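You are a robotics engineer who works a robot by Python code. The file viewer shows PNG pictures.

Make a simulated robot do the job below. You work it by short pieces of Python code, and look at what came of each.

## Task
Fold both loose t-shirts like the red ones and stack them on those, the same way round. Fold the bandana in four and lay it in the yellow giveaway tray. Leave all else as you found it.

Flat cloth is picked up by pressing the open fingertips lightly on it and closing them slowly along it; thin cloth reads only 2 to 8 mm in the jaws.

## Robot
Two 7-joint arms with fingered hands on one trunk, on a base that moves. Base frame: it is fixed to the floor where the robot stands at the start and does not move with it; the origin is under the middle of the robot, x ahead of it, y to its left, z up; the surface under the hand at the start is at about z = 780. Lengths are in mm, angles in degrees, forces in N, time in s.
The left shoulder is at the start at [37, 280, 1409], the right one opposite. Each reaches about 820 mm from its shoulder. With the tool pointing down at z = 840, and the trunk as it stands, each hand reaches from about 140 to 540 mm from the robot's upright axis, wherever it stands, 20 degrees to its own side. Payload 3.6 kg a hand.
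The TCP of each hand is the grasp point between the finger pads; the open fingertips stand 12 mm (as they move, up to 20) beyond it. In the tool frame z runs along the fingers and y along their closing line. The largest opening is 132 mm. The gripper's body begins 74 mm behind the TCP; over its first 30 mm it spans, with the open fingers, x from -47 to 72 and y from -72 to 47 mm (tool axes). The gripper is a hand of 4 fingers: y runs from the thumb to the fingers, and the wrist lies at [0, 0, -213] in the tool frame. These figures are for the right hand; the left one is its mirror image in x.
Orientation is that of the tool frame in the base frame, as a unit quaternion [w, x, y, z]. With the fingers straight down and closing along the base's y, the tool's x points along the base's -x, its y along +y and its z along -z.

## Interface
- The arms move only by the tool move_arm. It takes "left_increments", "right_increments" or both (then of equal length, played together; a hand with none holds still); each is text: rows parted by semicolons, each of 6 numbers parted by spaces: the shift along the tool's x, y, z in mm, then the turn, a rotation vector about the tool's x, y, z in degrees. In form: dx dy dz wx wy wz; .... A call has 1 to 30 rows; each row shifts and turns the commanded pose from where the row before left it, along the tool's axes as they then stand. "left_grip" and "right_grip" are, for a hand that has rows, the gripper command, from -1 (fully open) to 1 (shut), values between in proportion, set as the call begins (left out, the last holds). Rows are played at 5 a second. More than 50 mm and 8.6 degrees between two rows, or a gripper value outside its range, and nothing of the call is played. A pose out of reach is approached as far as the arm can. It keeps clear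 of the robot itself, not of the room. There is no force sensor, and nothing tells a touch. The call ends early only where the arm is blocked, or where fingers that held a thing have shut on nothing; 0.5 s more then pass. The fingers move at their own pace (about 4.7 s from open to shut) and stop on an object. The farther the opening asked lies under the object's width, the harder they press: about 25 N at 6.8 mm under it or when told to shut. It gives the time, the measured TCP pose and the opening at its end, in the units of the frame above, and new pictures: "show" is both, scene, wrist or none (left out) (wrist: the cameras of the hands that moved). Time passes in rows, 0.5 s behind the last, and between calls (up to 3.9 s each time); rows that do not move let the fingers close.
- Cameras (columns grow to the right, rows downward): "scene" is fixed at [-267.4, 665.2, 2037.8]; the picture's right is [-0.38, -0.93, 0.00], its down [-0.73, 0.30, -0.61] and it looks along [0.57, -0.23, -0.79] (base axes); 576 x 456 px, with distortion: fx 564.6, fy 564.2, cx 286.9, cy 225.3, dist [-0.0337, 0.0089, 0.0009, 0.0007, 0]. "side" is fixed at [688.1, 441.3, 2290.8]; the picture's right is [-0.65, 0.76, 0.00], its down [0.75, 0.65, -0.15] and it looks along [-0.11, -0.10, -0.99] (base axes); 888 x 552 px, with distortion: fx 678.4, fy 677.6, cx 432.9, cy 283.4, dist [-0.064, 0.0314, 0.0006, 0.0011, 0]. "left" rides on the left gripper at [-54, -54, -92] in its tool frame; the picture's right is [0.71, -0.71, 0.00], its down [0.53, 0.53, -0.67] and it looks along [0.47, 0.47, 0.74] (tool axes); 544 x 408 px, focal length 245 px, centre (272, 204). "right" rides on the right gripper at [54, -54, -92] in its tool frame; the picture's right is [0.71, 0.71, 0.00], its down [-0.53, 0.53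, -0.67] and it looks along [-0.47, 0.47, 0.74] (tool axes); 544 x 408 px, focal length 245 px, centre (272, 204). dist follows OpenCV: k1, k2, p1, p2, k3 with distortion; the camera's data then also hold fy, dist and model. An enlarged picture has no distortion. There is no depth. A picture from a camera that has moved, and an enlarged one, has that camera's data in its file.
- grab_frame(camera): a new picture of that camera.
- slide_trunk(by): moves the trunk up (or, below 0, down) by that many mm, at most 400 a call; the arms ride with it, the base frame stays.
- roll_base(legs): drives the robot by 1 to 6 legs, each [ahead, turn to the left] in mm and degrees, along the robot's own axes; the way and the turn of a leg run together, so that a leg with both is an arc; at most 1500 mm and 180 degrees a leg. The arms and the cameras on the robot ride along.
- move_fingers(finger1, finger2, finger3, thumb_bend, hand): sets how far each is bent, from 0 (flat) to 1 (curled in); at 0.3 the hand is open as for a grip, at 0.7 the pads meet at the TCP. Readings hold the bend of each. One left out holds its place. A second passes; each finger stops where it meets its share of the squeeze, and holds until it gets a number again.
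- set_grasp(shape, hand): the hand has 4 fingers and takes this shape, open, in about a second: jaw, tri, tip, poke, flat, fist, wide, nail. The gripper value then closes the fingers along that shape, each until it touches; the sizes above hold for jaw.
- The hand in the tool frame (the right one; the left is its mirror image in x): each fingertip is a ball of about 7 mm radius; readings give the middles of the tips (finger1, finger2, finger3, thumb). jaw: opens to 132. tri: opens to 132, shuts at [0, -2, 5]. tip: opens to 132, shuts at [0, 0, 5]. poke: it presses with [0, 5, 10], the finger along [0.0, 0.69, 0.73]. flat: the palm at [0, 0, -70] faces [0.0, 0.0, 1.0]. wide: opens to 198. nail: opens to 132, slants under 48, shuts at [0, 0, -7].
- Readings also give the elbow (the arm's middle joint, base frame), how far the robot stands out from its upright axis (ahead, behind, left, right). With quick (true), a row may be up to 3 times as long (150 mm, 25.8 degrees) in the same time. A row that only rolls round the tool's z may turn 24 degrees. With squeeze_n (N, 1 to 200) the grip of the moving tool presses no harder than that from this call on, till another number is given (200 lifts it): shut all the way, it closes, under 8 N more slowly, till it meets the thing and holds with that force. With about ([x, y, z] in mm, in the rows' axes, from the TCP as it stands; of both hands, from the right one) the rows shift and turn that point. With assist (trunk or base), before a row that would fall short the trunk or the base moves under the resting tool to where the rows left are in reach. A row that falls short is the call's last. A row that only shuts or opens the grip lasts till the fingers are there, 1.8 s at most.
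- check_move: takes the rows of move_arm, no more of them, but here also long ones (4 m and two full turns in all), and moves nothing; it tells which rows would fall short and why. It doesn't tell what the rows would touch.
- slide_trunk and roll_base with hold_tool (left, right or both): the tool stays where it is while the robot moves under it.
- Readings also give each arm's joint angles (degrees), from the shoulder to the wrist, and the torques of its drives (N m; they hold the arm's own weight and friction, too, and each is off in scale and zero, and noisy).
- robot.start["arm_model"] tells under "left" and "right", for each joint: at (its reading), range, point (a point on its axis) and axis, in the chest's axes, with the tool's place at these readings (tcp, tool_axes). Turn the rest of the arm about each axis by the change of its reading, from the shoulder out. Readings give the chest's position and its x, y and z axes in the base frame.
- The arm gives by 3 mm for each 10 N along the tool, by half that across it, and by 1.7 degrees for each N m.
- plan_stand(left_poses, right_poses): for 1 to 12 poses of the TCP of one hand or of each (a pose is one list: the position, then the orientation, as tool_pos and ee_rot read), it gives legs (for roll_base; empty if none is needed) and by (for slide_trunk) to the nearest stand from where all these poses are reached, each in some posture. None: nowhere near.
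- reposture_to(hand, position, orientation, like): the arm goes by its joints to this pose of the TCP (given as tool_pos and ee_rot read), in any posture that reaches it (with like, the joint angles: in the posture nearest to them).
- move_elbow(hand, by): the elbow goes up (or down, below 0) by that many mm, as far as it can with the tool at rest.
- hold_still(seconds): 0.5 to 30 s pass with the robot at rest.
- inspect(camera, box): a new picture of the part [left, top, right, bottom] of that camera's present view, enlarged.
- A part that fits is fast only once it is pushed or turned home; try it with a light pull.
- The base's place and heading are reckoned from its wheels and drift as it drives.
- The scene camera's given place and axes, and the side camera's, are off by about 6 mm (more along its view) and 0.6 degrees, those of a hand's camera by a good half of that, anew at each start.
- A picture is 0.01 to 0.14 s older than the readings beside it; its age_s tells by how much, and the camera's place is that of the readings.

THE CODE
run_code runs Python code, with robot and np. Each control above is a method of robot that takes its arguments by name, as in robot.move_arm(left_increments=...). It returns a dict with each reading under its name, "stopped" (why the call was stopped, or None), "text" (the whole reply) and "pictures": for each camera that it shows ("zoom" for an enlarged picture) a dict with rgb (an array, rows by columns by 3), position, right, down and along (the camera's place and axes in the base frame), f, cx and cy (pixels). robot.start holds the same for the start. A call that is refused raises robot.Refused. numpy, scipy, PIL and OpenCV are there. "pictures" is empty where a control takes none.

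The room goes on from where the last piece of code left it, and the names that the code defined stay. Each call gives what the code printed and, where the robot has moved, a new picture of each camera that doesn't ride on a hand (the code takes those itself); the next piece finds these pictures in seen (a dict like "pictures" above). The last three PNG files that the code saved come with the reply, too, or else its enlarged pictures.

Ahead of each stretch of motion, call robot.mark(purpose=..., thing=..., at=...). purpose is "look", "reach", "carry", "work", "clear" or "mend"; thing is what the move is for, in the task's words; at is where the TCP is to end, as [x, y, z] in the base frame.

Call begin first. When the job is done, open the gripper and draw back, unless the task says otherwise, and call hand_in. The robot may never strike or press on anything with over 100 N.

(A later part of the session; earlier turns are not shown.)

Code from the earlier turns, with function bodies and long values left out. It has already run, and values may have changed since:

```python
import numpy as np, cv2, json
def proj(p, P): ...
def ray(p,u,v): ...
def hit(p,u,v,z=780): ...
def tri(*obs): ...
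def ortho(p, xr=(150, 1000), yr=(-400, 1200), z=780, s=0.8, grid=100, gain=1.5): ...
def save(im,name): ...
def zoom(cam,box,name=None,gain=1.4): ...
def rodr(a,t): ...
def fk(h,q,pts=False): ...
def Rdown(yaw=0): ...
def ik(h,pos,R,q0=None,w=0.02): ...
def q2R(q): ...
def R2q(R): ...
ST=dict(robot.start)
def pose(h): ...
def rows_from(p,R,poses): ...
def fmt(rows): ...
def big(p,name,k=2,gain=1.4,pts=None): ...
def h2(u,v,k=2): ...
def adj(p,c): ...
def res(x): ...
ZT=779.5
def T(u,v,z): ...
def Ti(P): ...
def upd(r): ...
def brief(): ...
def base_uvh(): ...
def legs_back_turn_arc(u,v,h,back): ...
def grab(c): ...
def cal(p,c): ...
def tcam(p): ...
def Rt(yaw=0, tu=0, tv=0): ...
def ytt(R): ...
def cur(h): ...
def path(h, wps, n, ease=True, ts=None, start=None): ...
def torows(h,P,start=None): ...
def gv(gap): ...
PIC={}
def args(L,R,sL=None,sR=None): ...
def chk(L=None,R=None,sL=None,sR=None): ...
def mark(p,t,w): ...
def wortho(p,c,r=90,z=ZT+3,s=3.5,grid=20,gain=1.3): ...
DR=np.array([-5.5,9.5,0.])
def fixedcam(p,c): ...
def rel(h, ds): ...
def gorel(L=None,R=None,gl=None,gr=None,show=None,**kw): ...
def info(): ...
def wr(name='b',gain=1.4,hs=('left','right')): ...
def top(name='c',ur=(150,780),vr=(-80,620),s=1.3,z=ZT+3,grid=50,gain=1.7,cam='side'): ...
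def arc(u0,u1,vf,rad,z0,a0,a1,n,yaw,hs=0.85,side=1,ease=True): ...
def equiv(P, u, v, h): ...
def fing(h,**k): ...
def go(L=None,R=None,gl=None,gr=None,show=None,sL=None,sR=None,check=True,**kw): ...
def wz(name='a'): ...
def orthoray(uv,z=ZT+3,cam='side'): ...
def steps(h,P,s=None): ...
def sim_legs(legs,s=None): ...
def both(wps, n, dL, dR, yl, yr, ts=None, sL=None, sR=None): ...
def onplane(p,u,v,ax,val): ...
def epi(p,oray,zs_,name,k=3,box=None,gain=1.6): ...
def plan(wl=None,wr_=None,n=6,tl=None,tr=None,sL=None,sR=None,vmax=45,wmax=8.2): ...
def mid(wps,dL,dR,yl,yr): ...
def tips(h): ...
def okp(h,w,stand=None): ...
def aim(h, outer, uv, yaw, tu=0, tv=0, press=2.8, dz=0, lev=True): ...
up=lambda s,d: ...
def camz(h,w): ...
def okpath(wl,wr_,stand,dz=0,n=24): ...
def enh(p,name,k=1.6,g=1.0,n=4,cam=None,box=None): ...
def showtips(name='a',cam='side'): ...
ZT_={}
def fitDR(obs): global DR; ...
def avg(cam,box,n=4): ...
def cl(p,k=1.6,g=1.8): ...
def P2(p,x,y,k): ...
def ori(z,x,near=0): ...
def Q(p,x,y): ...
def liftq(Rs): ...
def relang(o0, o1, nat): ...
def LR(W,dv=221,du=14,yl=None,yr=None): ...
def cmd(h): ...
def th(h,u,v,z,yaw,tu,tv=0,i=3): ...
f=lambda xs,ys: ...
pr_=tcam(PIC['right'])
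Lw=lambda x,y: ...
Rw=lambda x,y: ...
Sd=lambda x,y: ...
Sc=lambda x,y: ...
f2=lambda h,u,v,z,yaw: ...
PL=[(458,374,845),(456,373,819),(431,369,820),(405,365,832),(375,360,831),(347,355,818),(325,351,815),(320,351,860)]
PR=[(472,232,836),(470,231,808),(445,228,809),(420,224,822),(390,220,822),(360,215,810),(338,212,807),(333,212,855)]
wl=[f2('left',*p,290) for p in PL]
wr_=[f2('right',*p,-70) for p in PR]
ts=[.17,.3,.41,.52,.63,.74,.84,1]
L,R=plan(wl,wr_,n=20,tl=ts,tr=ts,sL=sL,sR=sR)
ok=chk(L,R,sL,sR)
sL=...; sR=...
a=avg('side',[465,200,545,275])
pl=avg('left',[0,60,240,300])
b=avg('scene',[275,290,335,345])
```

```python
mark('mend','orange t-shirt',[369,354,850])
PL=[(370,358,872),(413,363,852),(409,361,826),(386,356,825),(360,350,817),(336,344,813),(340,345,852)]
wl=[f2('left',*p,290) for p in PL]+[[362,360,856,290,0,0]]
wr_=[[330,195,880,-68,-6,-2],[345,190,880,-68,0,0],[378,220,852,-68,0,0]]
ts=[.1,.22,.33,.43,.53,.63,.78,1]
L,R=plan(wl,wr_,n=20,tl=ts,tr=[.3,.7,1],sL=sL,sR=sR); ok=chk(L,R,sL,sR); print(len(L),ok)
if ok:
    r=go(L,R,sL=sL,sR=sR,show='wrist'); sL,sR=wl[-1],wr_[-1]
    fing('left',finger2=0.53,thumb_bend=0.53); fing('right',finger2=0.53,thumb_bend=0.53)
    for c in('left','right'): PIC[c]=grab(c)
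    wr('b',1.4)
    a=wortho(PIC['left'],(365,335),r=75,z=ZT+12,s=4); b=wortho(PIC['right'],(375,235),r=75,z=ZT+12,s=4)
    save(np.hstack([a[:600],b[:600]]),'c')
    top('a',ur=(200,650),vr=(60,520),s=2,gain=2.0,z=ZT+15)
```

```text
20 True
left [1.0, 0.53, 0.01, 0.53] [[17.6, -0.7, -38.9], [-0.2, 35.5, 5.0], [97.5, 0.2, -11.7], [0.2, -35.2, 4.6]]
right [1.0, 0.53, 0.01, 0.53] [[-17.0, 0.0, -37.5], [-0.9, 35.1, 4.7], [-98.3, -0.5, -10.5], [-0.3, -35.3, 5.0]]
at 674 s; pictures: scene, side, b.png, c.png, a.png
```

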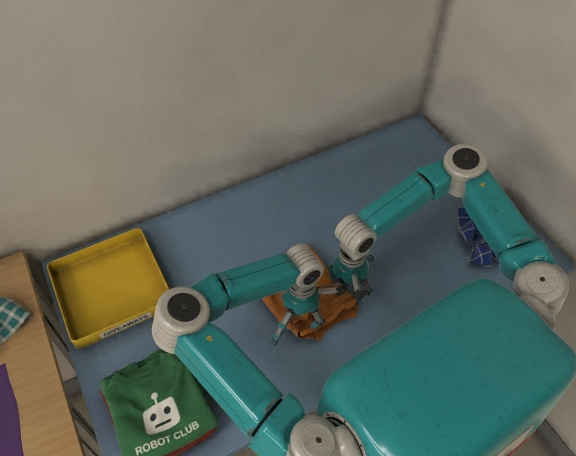

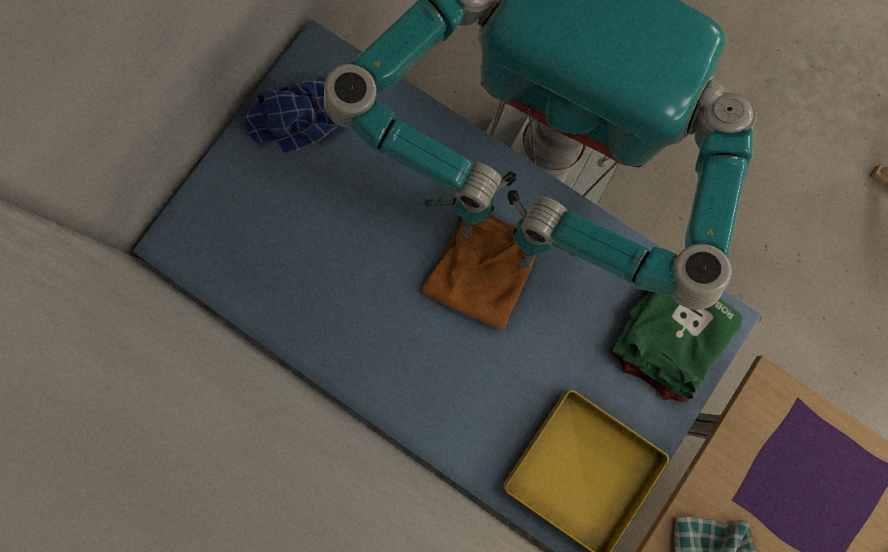

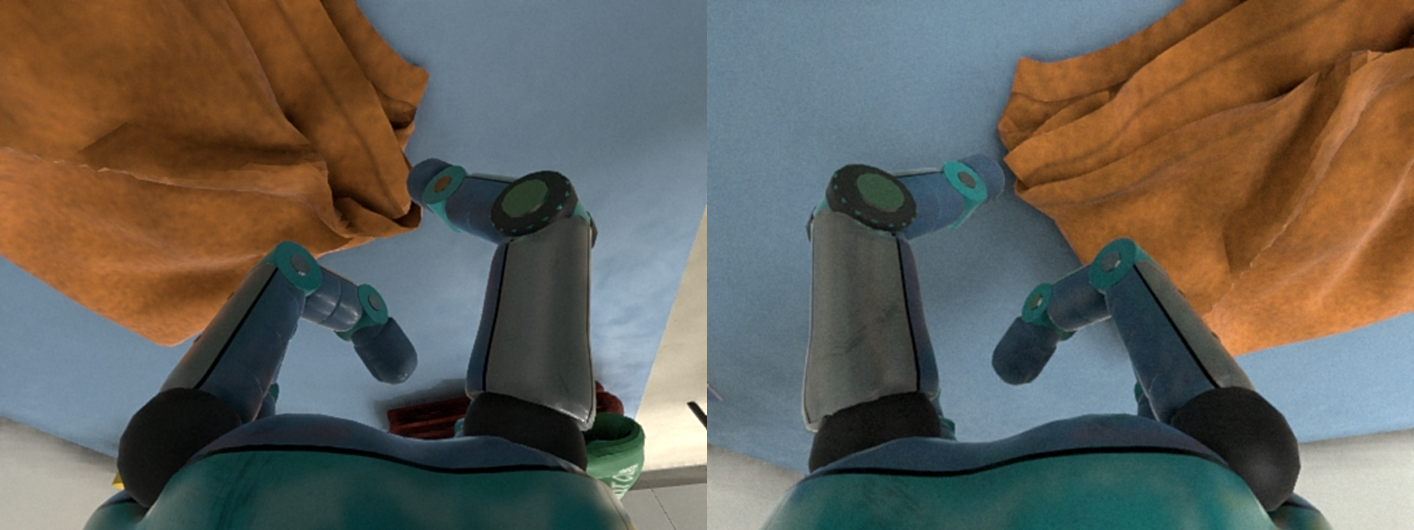

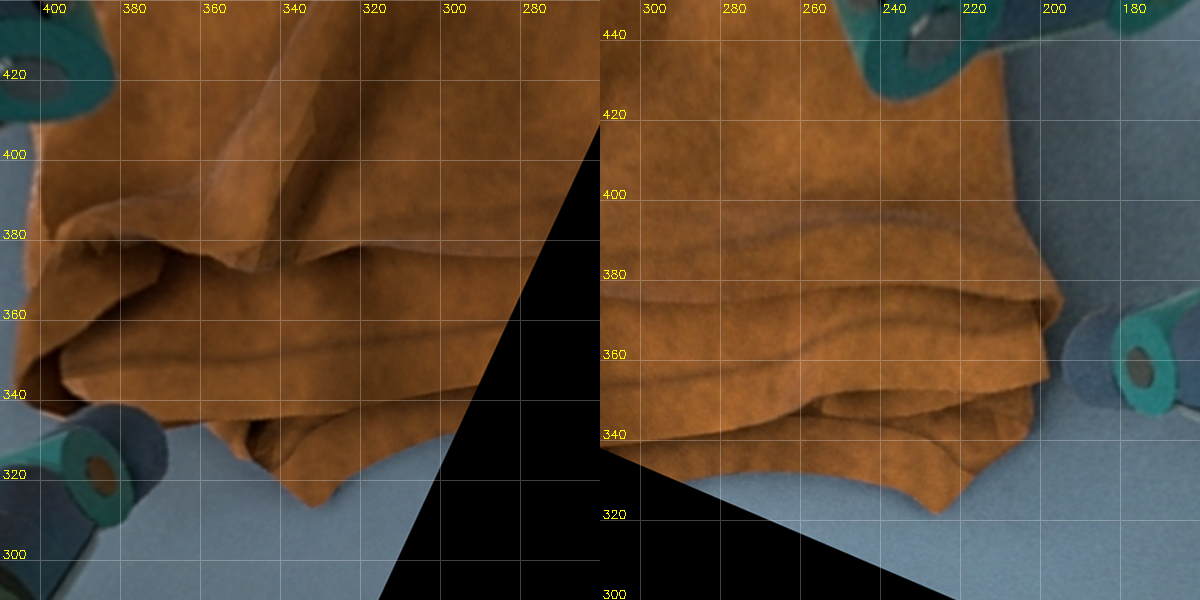

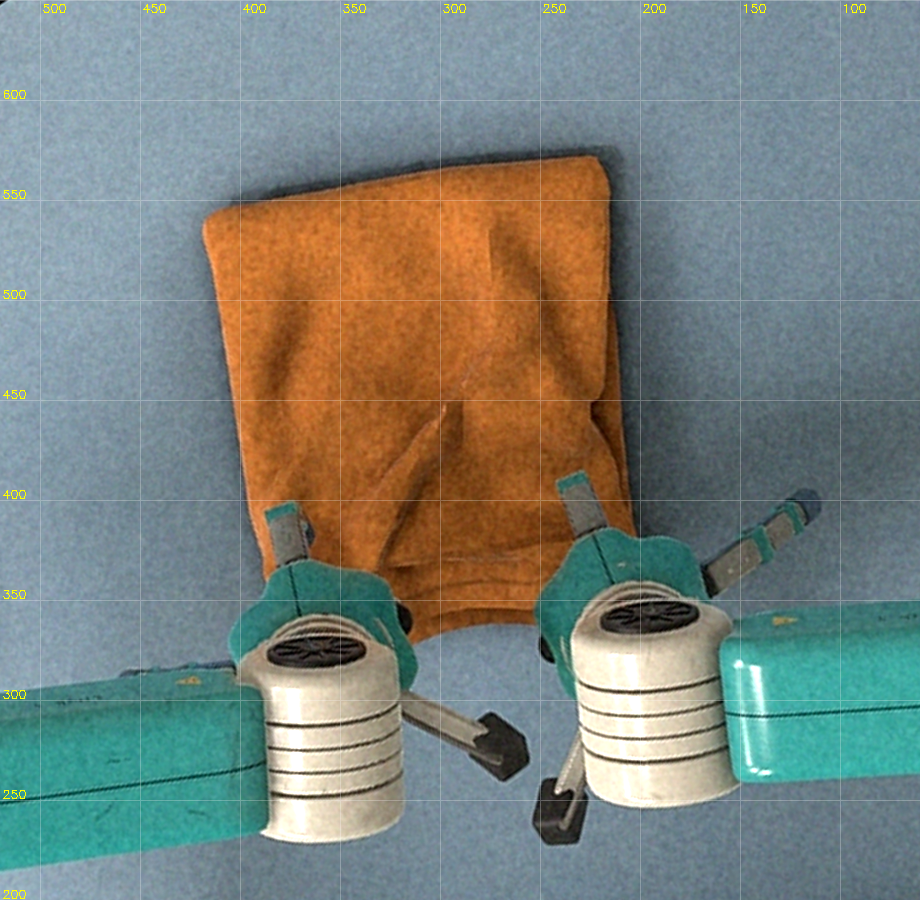

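```python
gl=aim('left',3,(335,347),290,2,1,press=2.8,dz=1.5,lev=False); gr=aim('right',3,(343,212.5),-70,3,1,press=2.8,dz=1.0,lev=False)
print(np.round(gl,1),np.round(gr,1))
L,R=plan([up(gl,22),gl],[up(gr,22),gr],n=6,sL=sL,sR=sR); ok=chk(L,R,sL,sR)
if ok:
    mark('reach','orange t-shirt',gl[:3])
    r=go(L,R,sL=sL,sR=sR,show='wrist'); sL,sR=list(gl),list(gr)
    print(cur('left').round(1),cur('right').round(1),tips('left').round(1),tips('right').round(1)); wr('b',1.4)
```

```text
[368.  358.8 798.5 290.    2.    1. ] [375.8 224.8 793.  -70.    3.    1. ]
[367.8 358.1 800.9 290.1   2.2   0.9] [375.3 225.4 795.2 -69.9   3.2   0.8] [[359.6 373.7 839.8]
 [401.4 370.2 797.4]
 [334.1 449.5 812.8]
 [336.5 346.6 794.9]] [[379.  208.9 832.7]
 [408.7 236.6 792.6]
 [407.9 132.7 806.2]
 [342.6 213.  788.2]]
at 676 s; pictures: scene, side, b.png
```

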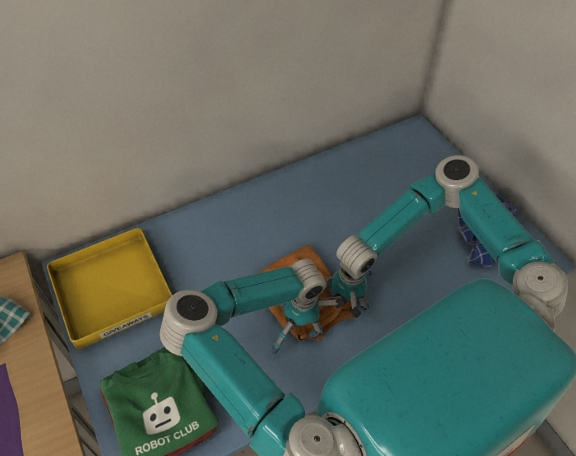

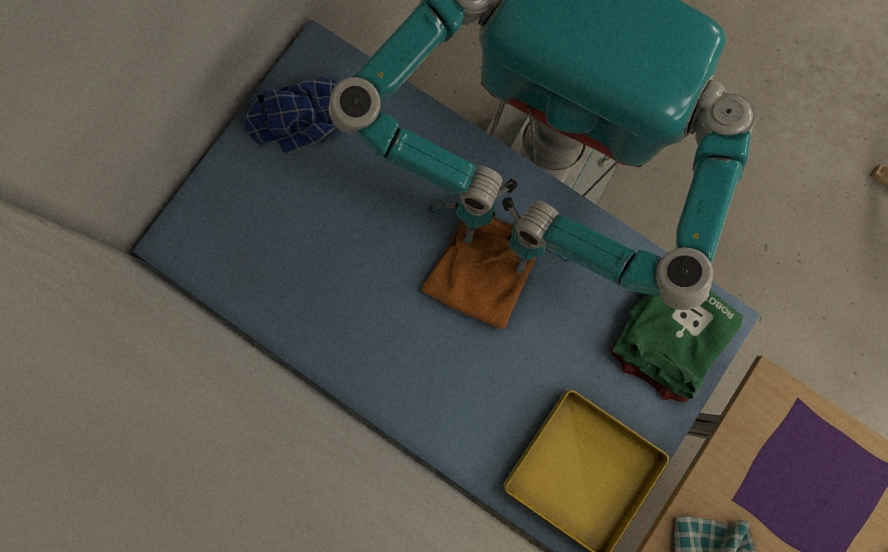

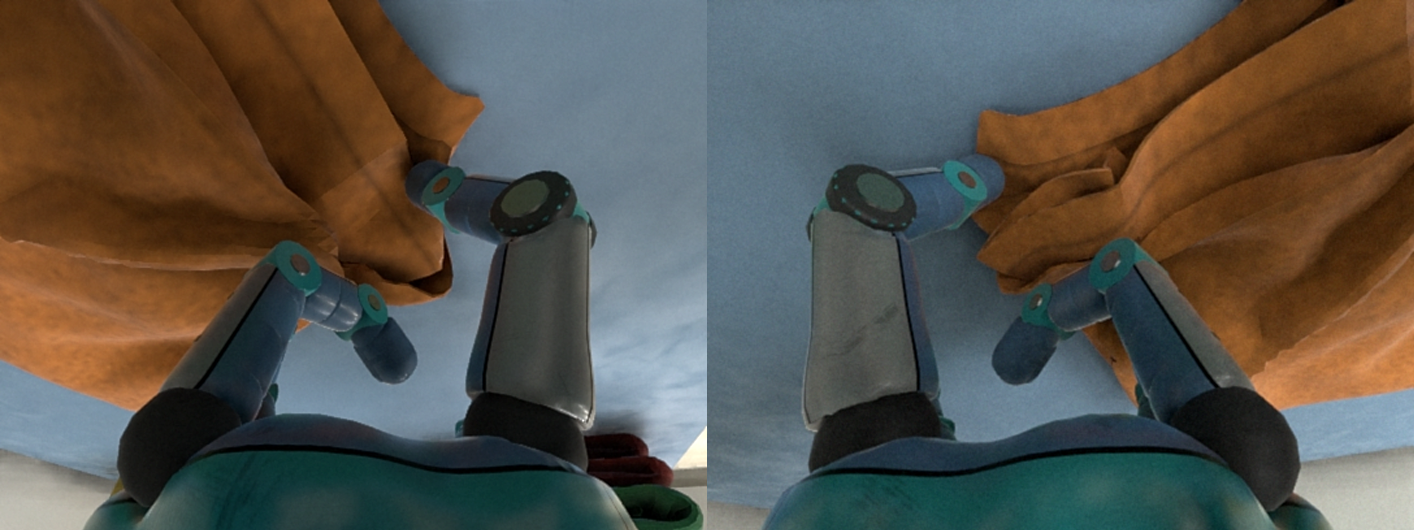

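```python
fing('left',finger2=0.74,thumb_bend=0.735); fing('right',finger2=0.74,thumb_bend=0.735)
r=upd(robot.hold_still(seconds=0.5)); print(ST['left_bend'],ST['right_bend'],ST['left_fingertips'],ST['right_fingertips'])
for c in('left','right'): PIC[c]=grab(c)
wr('b',1.4); wz('c')
```

```text
left [1.0, 0.58, 0.01, 0.73] [[17.6, -0.7, -38.9], [0.1, 25.2, 8.0], [97.5, 0.2, -11.7], [-0.7, -5.1, 3.6]]
right [1.0, 0.58, 0.01, 0.76] [[-17.0, 0.0, -37.5], [0.6, 25.0, 8.0], [-98.3, -0.5, -10.5], [-0.3, -2.8, 2.9]]
[1.0, 0.62, 0.01, 0.72] [1.0, 0.63, 0.01, 0.73] [[17.6, -0.7, -38.9], [0.6, 18.4, 6.7], [97.5, 0.2, -11.7], [0.0, -6.0, 3.2]] [[-17.0, 0.0, -37.5], [-0.7, 17.1, 6.3], [-98.3, -0.5, -10.5], [-0.4, -2.0, 1.5]]
at 681 s; pictures: scene, side, b.png, c.png
```

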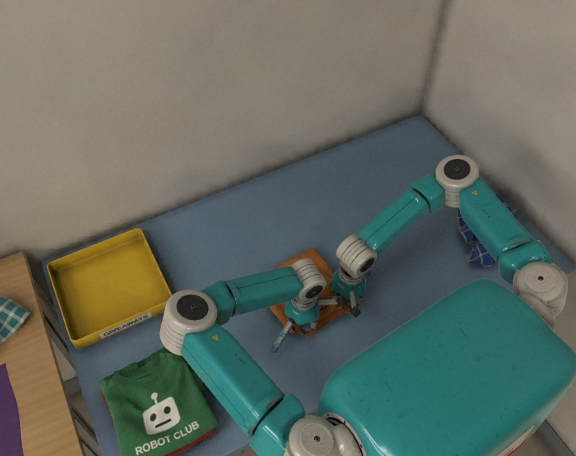

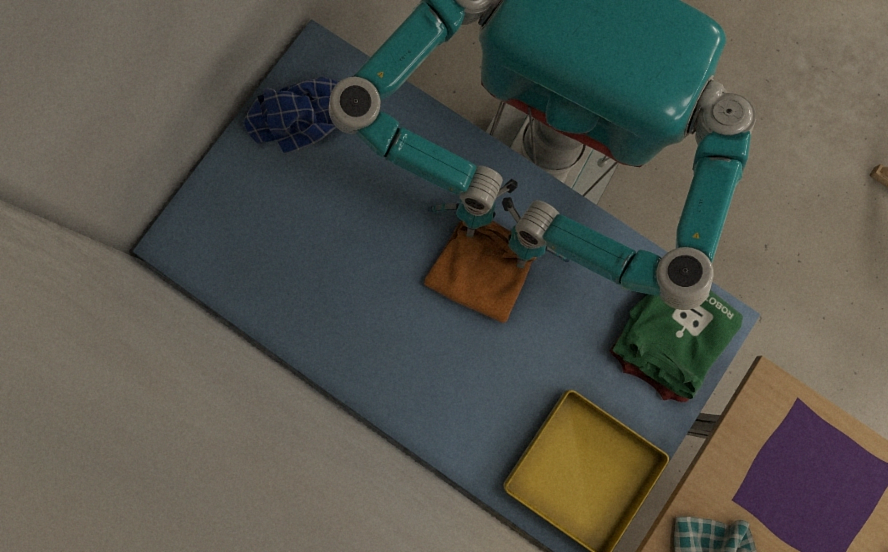

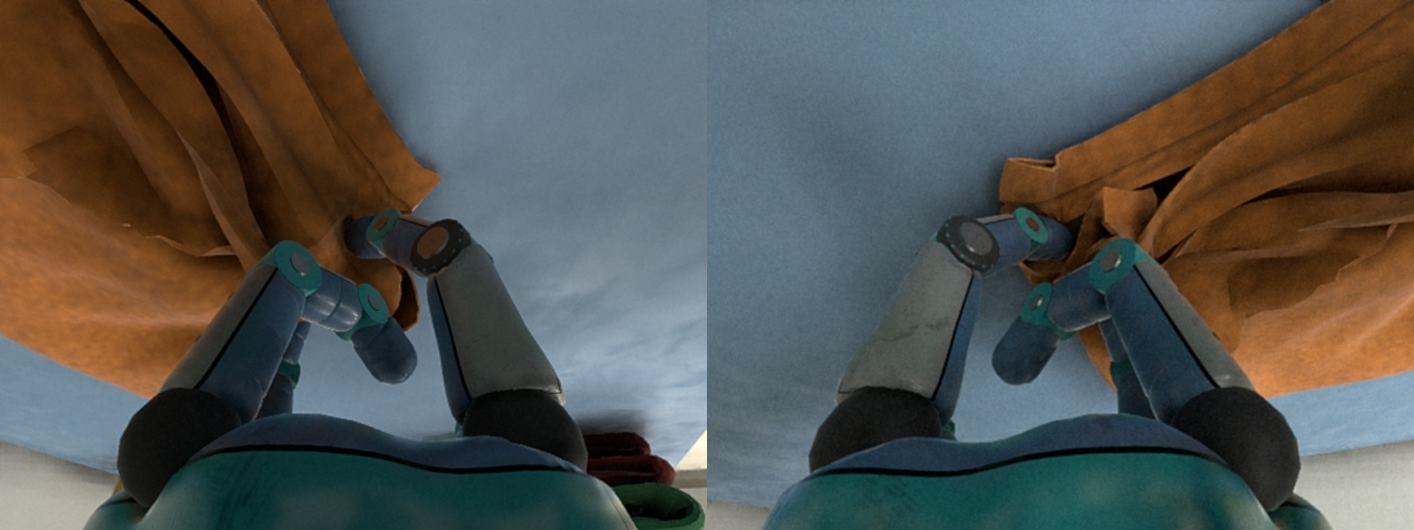

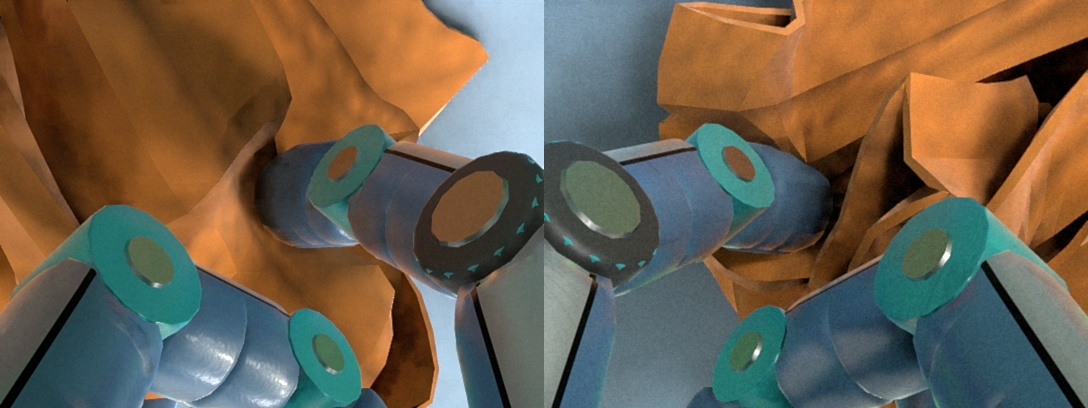

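```python
mark('carry','orange t-shirt',[372,292,802])
wl,wr_=[up(gl,7)],[up(gr,7)]
go(np.array(wl),np.array(wr_),sL=sL,sR=sR); sL,sR=wl[-1],wr_[-1]
fing('left',finger2=0.74); fing('right',finger2=0.74)
for c in('left','right'): PIC[c]=grab(c)
wz('c')
print(ST['left_finger_gap'],ST['right_finger_gap'])
```

```text
left [1.0, 0.64, 0.01, 0.71] [[17.6, -0.7, -38.9], [-0.4, 15.7, 7.8], [97.5, 0.2, -11.7], [-0.2, -7.0, 3.8]]
right [1.0, 0.65, 0.01, 0.71] [[-17.0, 0.0, -37.5], [-0.1, 12.9, 7.1], [-98.3, -0.5, -10.5], [-0.3, -4.5, 2.4]]
31.2 29.9
at 686 s; pictures: scene, side, c.png
```

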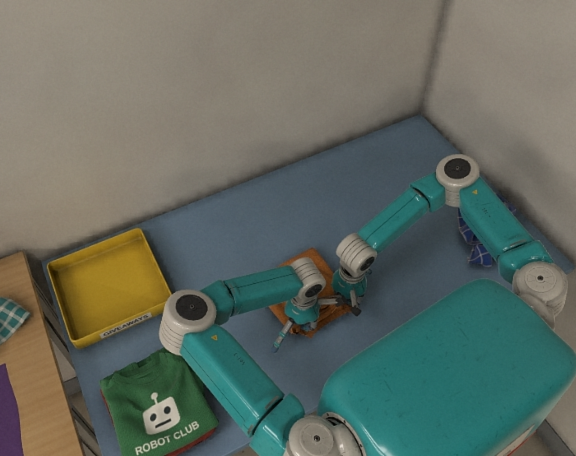

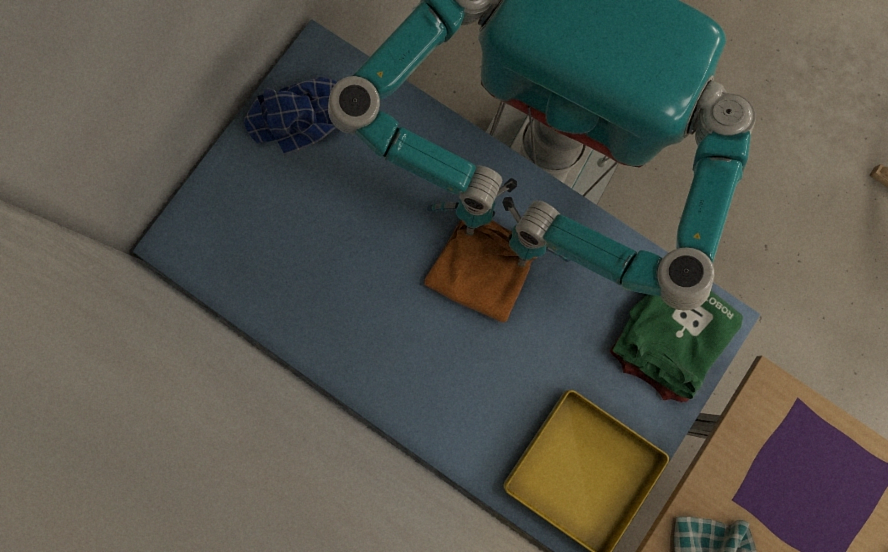

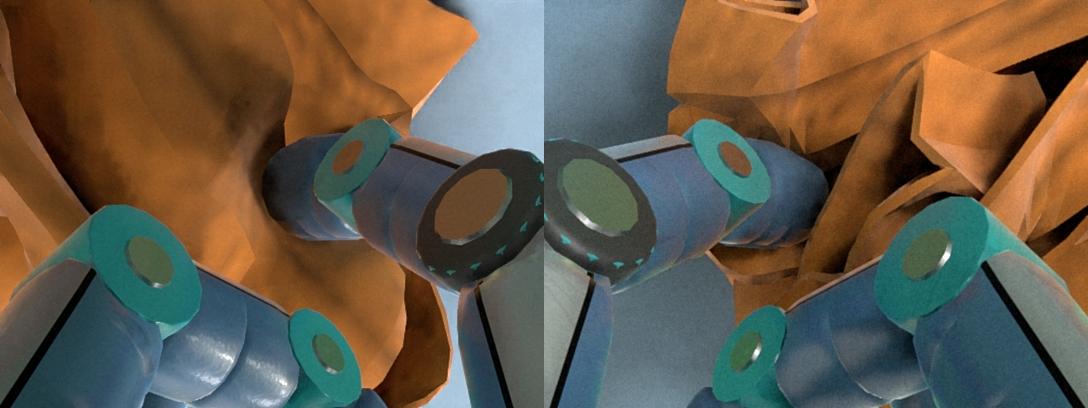

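```python
wl,wr_=mid([[378,293,835,0],[392,295,880,0]],(-4,67,2),(4,-67,-2),290,-70)
L,R=plan(wl,wr_,n=5,sL=sL,sR=sR)
mark('carry','orange t-shirt',[411,744,880])
r=go(L,R,sL=sL,sR=sR,show='wrist'); sL,sR=wl[-1],wr_[-1]
print(ST['left_fingertips'],ST['right_fingertips'])
wr('b',1.4); wz('c')
b=avg('scene',[245,225,385,355]); save(cl(b,1.7,1.5),'a')
```

```text
[[17.6, -0.7, -38.9], [-0.3, 15.2, 7.5], [97.5, 0.2, -11.7], [-0.2, -7.0, 3.8]] [[-17.0, 0.0, -37.5], [-0.1, 12.9, 7.1], [-98.3, -0.5, -10.5], [-0.3, -4.5, 2.4]]
at 691 s; pictures: scene, side, b.png, c.png, a.png
```

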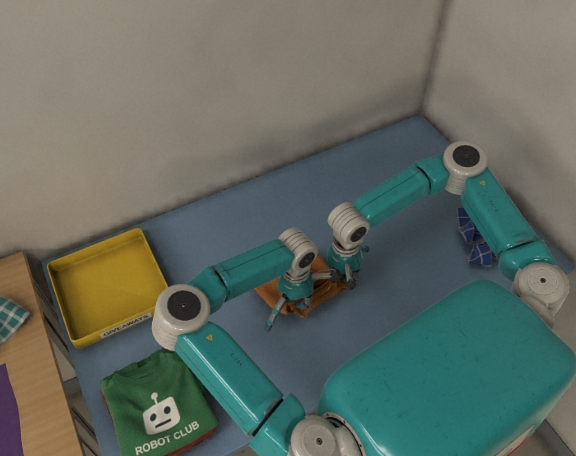

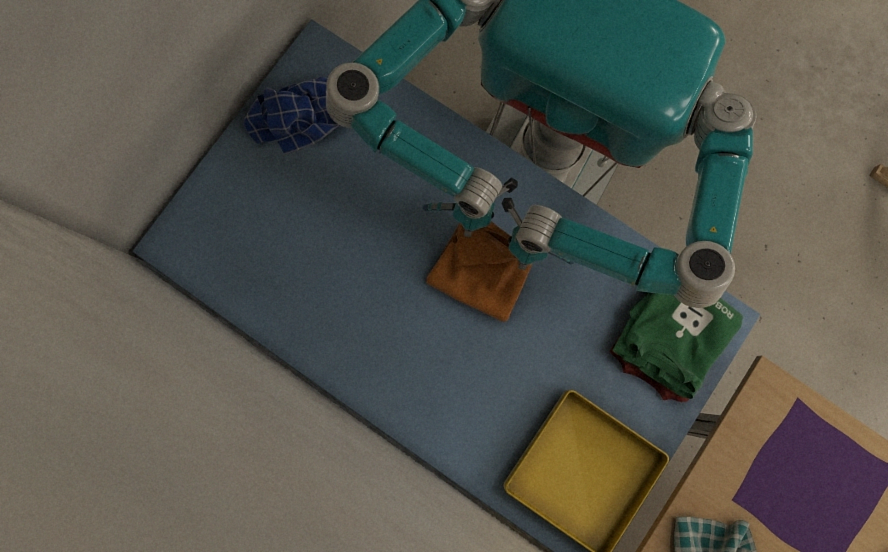

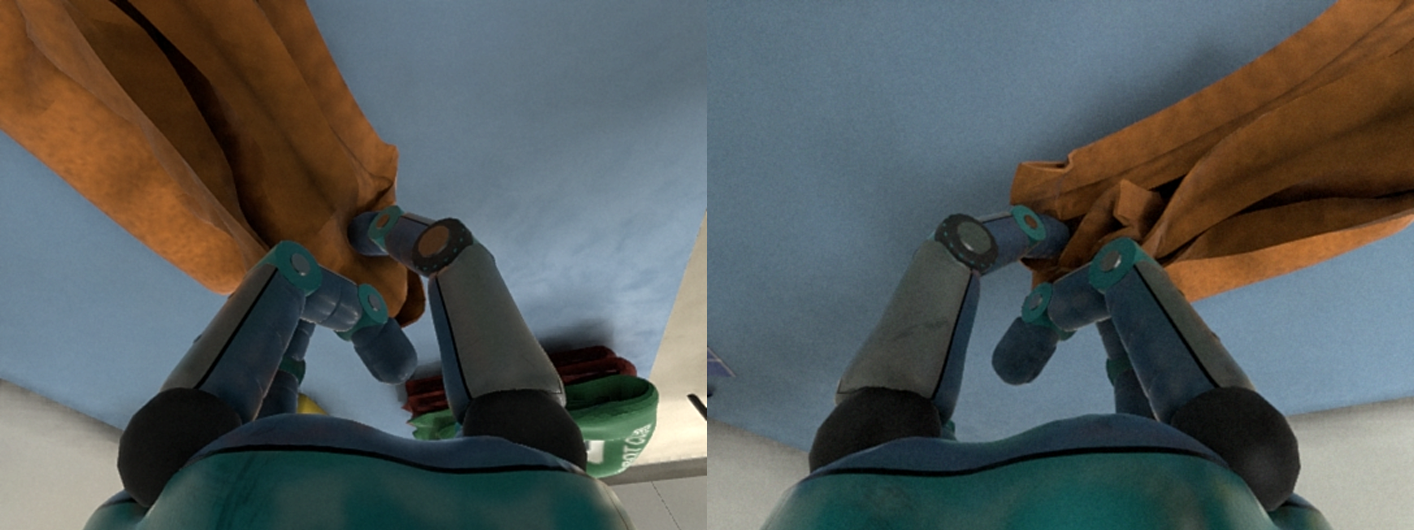

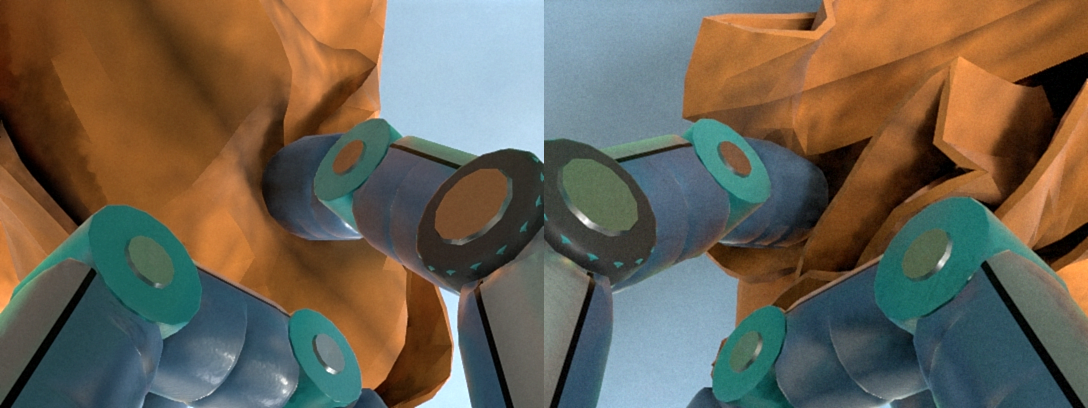

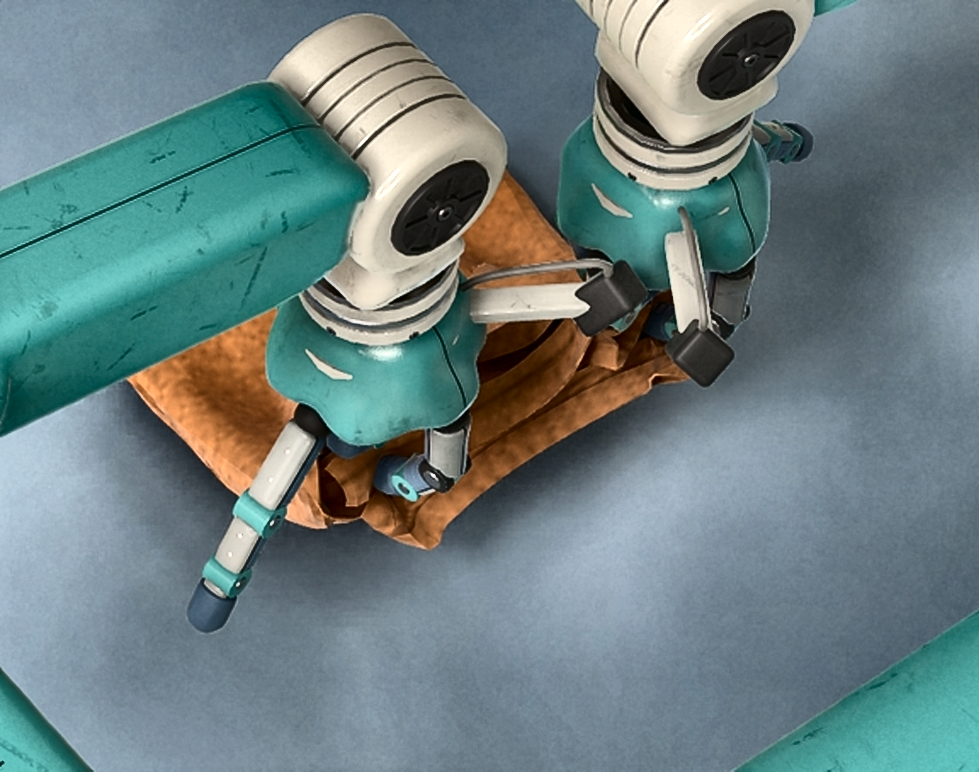

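```python
wl,wr_=mid([[410,296,960,0],[385,296,1040,0],[330,293,1085,0]],(-5,68,2),(5,-68,-2),292,-68)
L,R=plan(wl,wr_,n=9,sL=sL,sR=sR); ok=chk(L,R,sL,sR)
if ok:
    mark('carry','orange t-shirt',[411,744,880])
    r=go(L,R,sL=sL,sR=sR,show='wrist'); sL,sR=wl[-1],wr_[-1]
    print(ST['left_fingertips'],ST['right_fingertips'],ST['stands out'],ST['left_joint angles'],ST['right_joint angles'])
    b=avg('scene',[255,210,395,340]); save(cl(b,1.7,1.5),'a')
    top('c',ur=(160,520),vr=(580,920),s=2.4,gain=2.3,z=835)
```

```text
[[17.6, -0.7, -38.9], [-0.3, 15.2, 7.5], [97.5, 0.2, -11.7], [-0.2, -7.0, 3.8]] [[-17.0, 0.0, -37.5], [-0.1, 12.9, 7.1], [-98.3, -0.5, -10.5], [-0.3, -4.5, 2.4]] [400.0, 260.0, 410.0, 410.0] [119.9, 47.1, -71.4, 107.3, 123.9, -93.7, 106.2] [114.8, 44.7, -65.1, 107.3, 120.8, -98.2, 75.5]
at 699 s; pictures: scene, side, a.png, c.png
```

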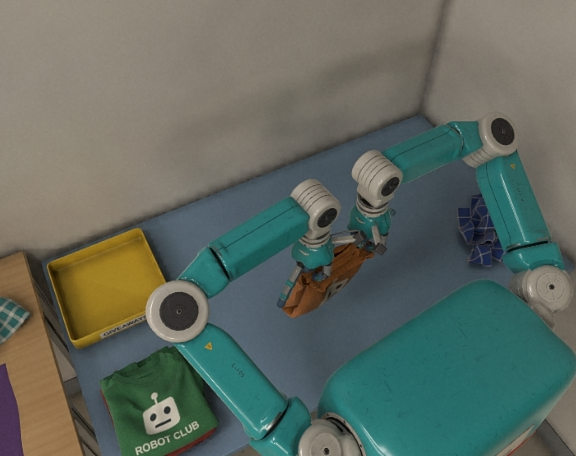

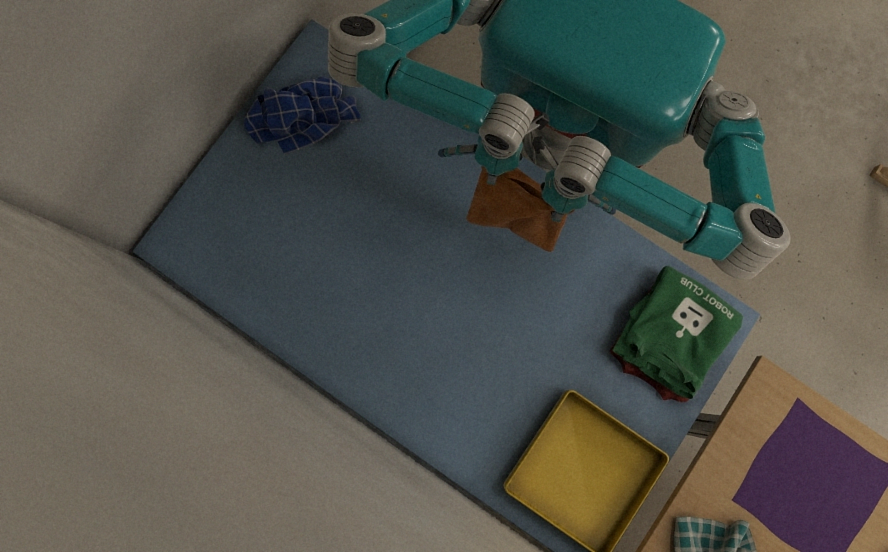

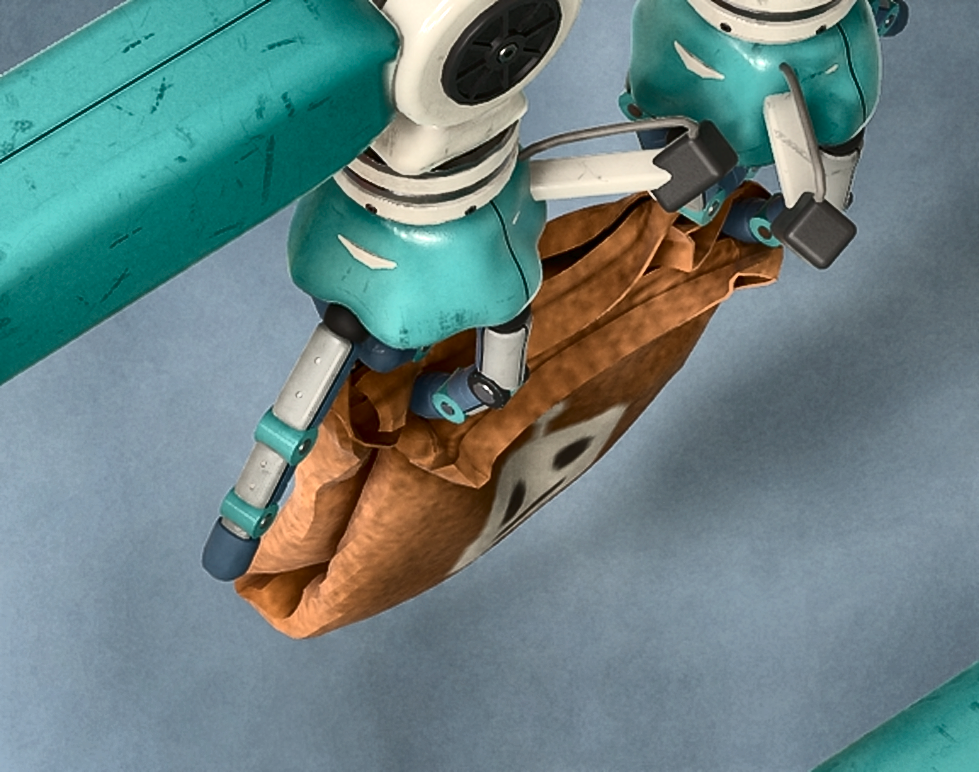

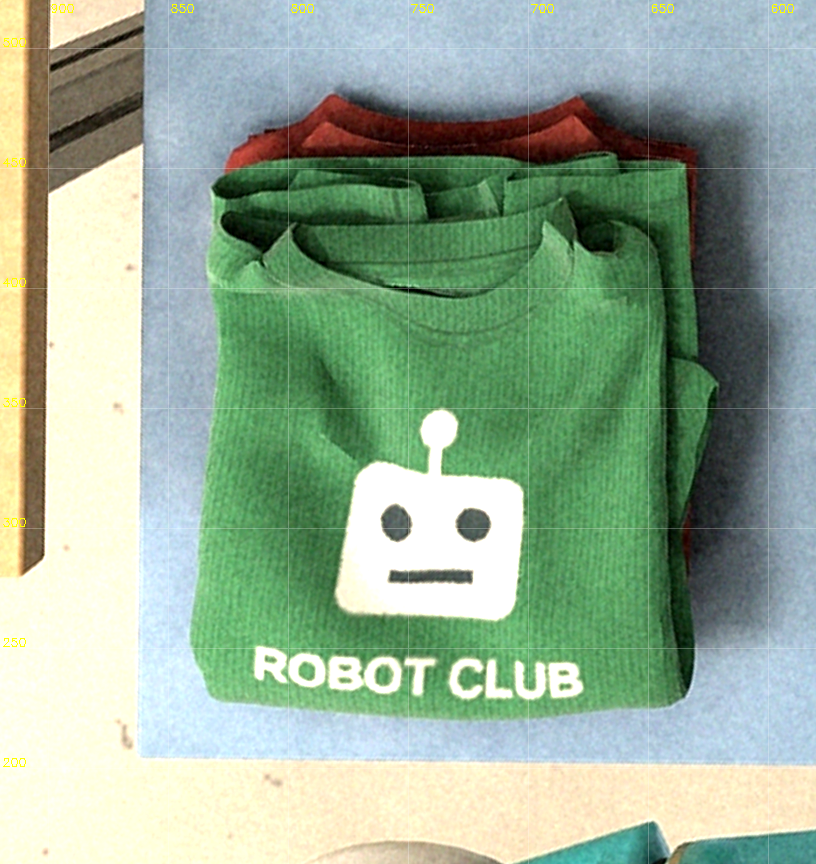

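```python
a=avg('side',[455,150,585,265]); save(cl(a,1.2,2.0),'a')
print(onplane(*P2(b,300,638,1.7),0,325).round(0),onplane(*P2(b,236,585,1.7),0,345).round(0))
stS=(-50,572,18)
W=[[205,738,1075,0],[250,738,1035,-8],[315,739,992,-15],[372,740,936,-23],[403,741,886,-28],[411,741,878,-27]]
wl,wr_=mid(W,(0,68,2),(0,-68,-2),290,-70)
print(okpath(wl,wr_,stS,0,n=30))
for back in(30,45):
    lg=legs_back_turn_arc(*stS,back); print(np.round(lg,1),sim_legs(lg).round(0))
    s=base_uvh(); 
    for t in np.linspace(0,1,6): print(sim_legs(lg[:2]+[[lg[2][0]*t,lg[2][1]*t]]).round(0),end=' ')
    print()
```

```text
[325. 403. 939.] [345. 419. 961.]
ok
[[ -30.     0. ]
 [   0.   163.7]
 [ 421.6 -150.7]] [-50. 572.  18.]
[-32. 262. 169.] [-107.  299.  139.] [-153.  369.  108.] [-157.  452.   78.] [-120.  527.   48.] [-50. 572.  18.] 
[[ -45.     0. ]
 [   0.   158.2]
 [ 412.8 -145.1]] [-50. 572.  18.]
[-47. 261. 163.] [-117.  304.  134.] [-157.  375.  105.] [-158.  456.   76.] [-119.  528.   47.] [-50. 572.  18.]
at 699 s; pictures: scene, side, a.png
```

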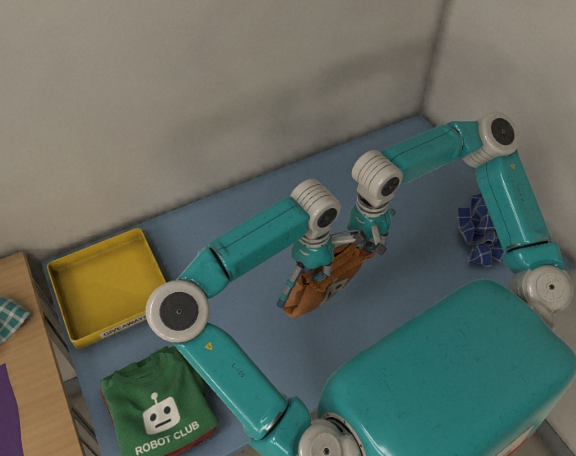

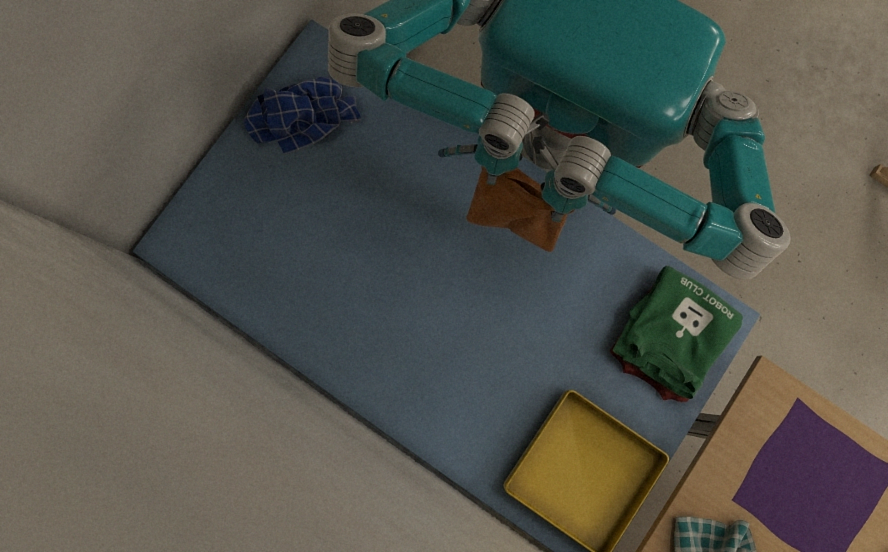

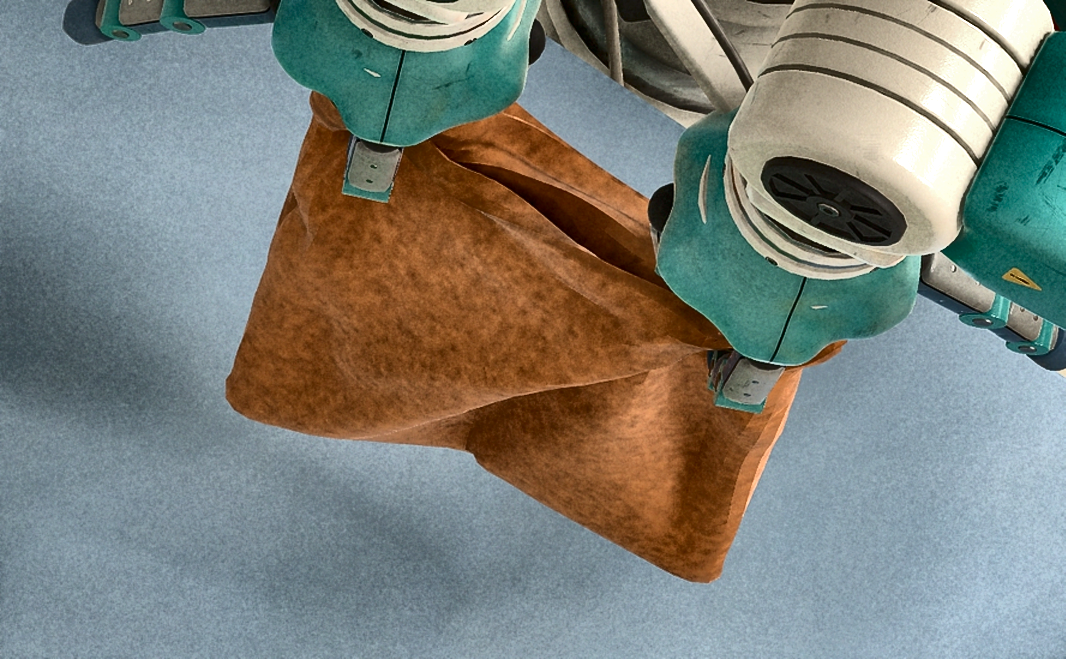

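```python
print(tri(P2(a,712,580,1.2),P2(b,238,588,1.7)))
X=tri(P2(a,712,580,1.2),P2(b,238,588,1.7))[0]
print(hit(*P2(a,228,402,1.2),X[2]).round(0),hit(*P2(a,472,452,1.2),X[2]).round(0))
print([onplane(*P2(b,300,638,1.7),1,v).round(0) for v in(385,390,395)])
print(cur('left').round(0),cur('right').round(0))
```

```text
(array([365.34, 407.69, 917.17]), [0.47089742502689375, 0.47089742502682613])
[408. 226. 917.] [374. 310. 917.]
[array([359., 385., 869.]), array([350., 390., 888.]), array([340., 395., 907.])]
[ 325.  362. 1087.  292.    0.   -0.] [ 335.  226. 1083.  -69.   -0.   -0.]
at 699 s; pictures: none, as the robot has not moved
```

```python
mark('carry','orange t-shirt',[411,730,880])
r=upd(robot.roll_base(legs=[[-45,0],[0,86],[323,0],[0,-73]])); print(r['stopped'],base_uvh().round(1),cur('left').round(0),cur('right').round(0),[k for k in r if k not in robot.start])
print(ST['left_fingertips'],ST['right_fingertips'])
showtips('a')
```

```text
None [-45.4 597.7  16.5] [ 258.  757. 1086.  303.   -0.   -0.] [ 294.  625. 1082.  -57.   -0.   -0.] []
[[17.6, -0.7, -38.9], [0.2, 15.4, 6.3], [97.5, 0.2, -11.7], [-0.2, -7.0, 3.8]] [[-17.0, 0.0, -37.5], [-0.1, 12.9, 7.1], [-98.3, -0.5, -10.5], [-0.3, -4.5, 2.4]]
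left [[595.0, 260.0], [436.0, 348.0], [861.0, 285.0], [435.0, 258.0]]
right [[437.0, 255.0], [439.0, 337.0], [67.0, 265.0], [443.0, 266.0]]
at 710 s; pictures: scene, side, a.png
```

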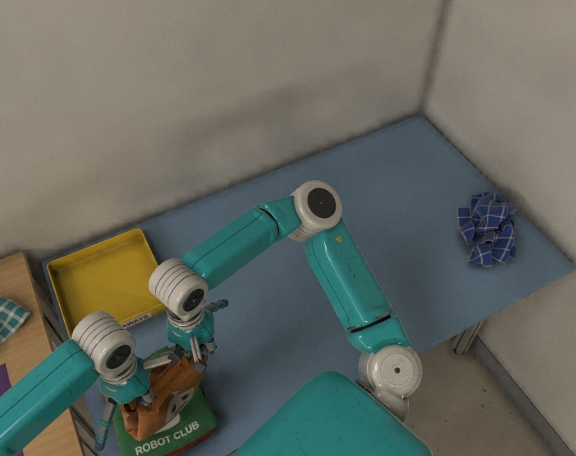

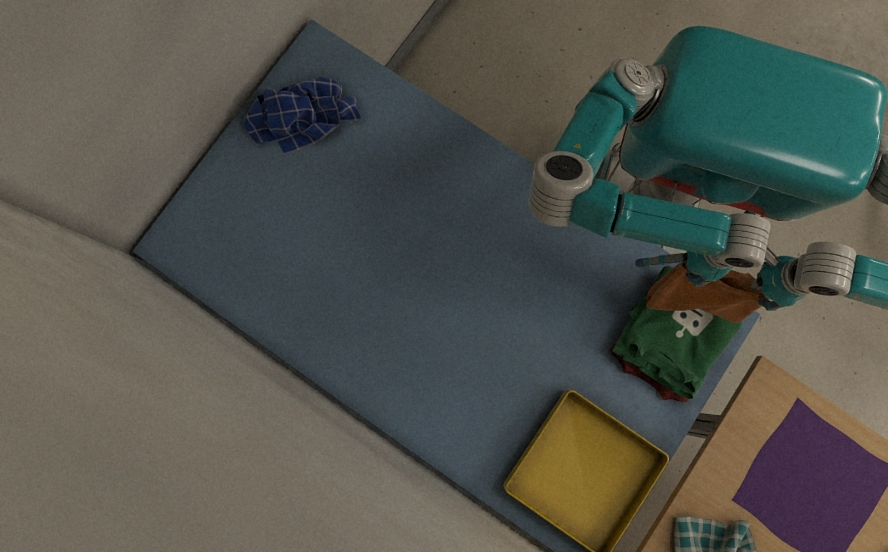

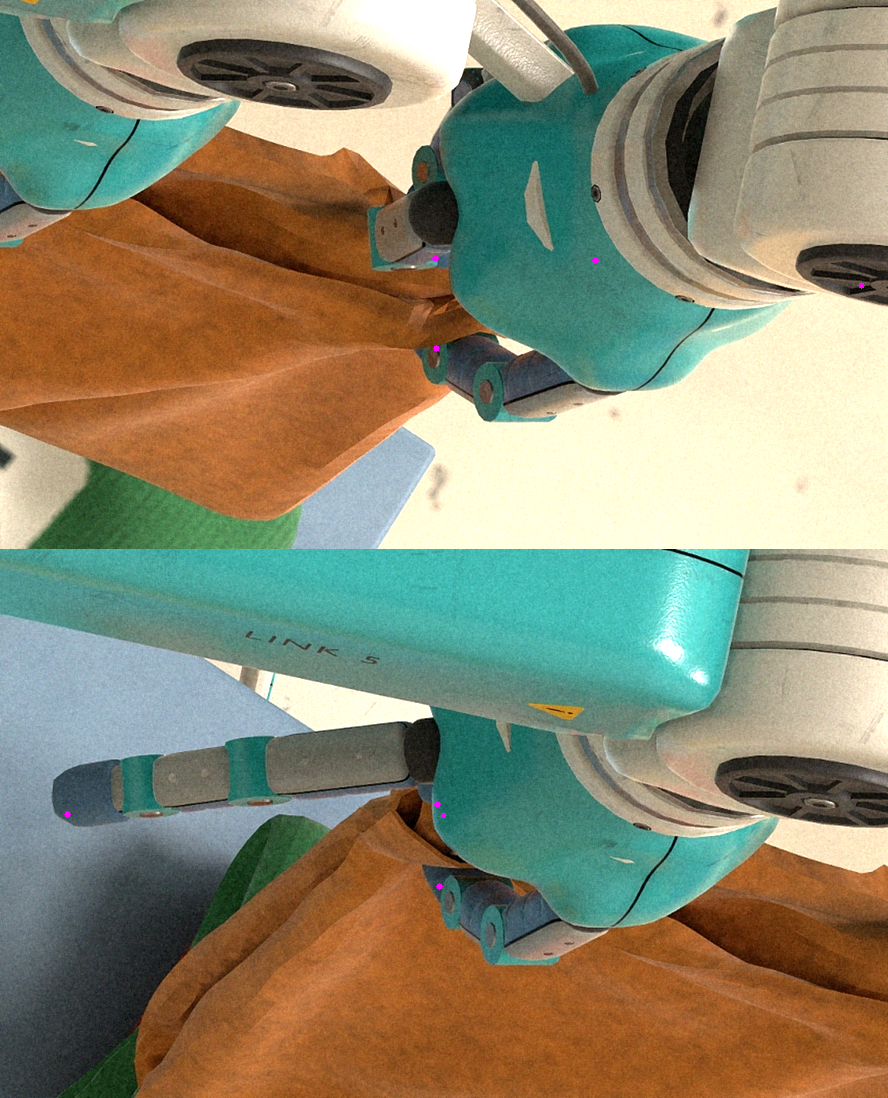

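```python
A=hit(ZT_['right','side'],79,247,tips('right')[2][2])[:2]; d=tips('right')[2][:2]-A; print(d); DR[:2]+=d
a=avg('side',[605,255,750,410]); b=avg('scene',[95,335,235,456])
save(cl(a,1.3,2.2),'a'); save(cl(b,1.6,1.6),'b')
top('c',ur=(160,520),vr=(580,920),s=2.4,gain=2.3,z=835)
```

```text
[ 5.57 -0.15]
at 710 s; pictures: a.png, b.png, c.png
```

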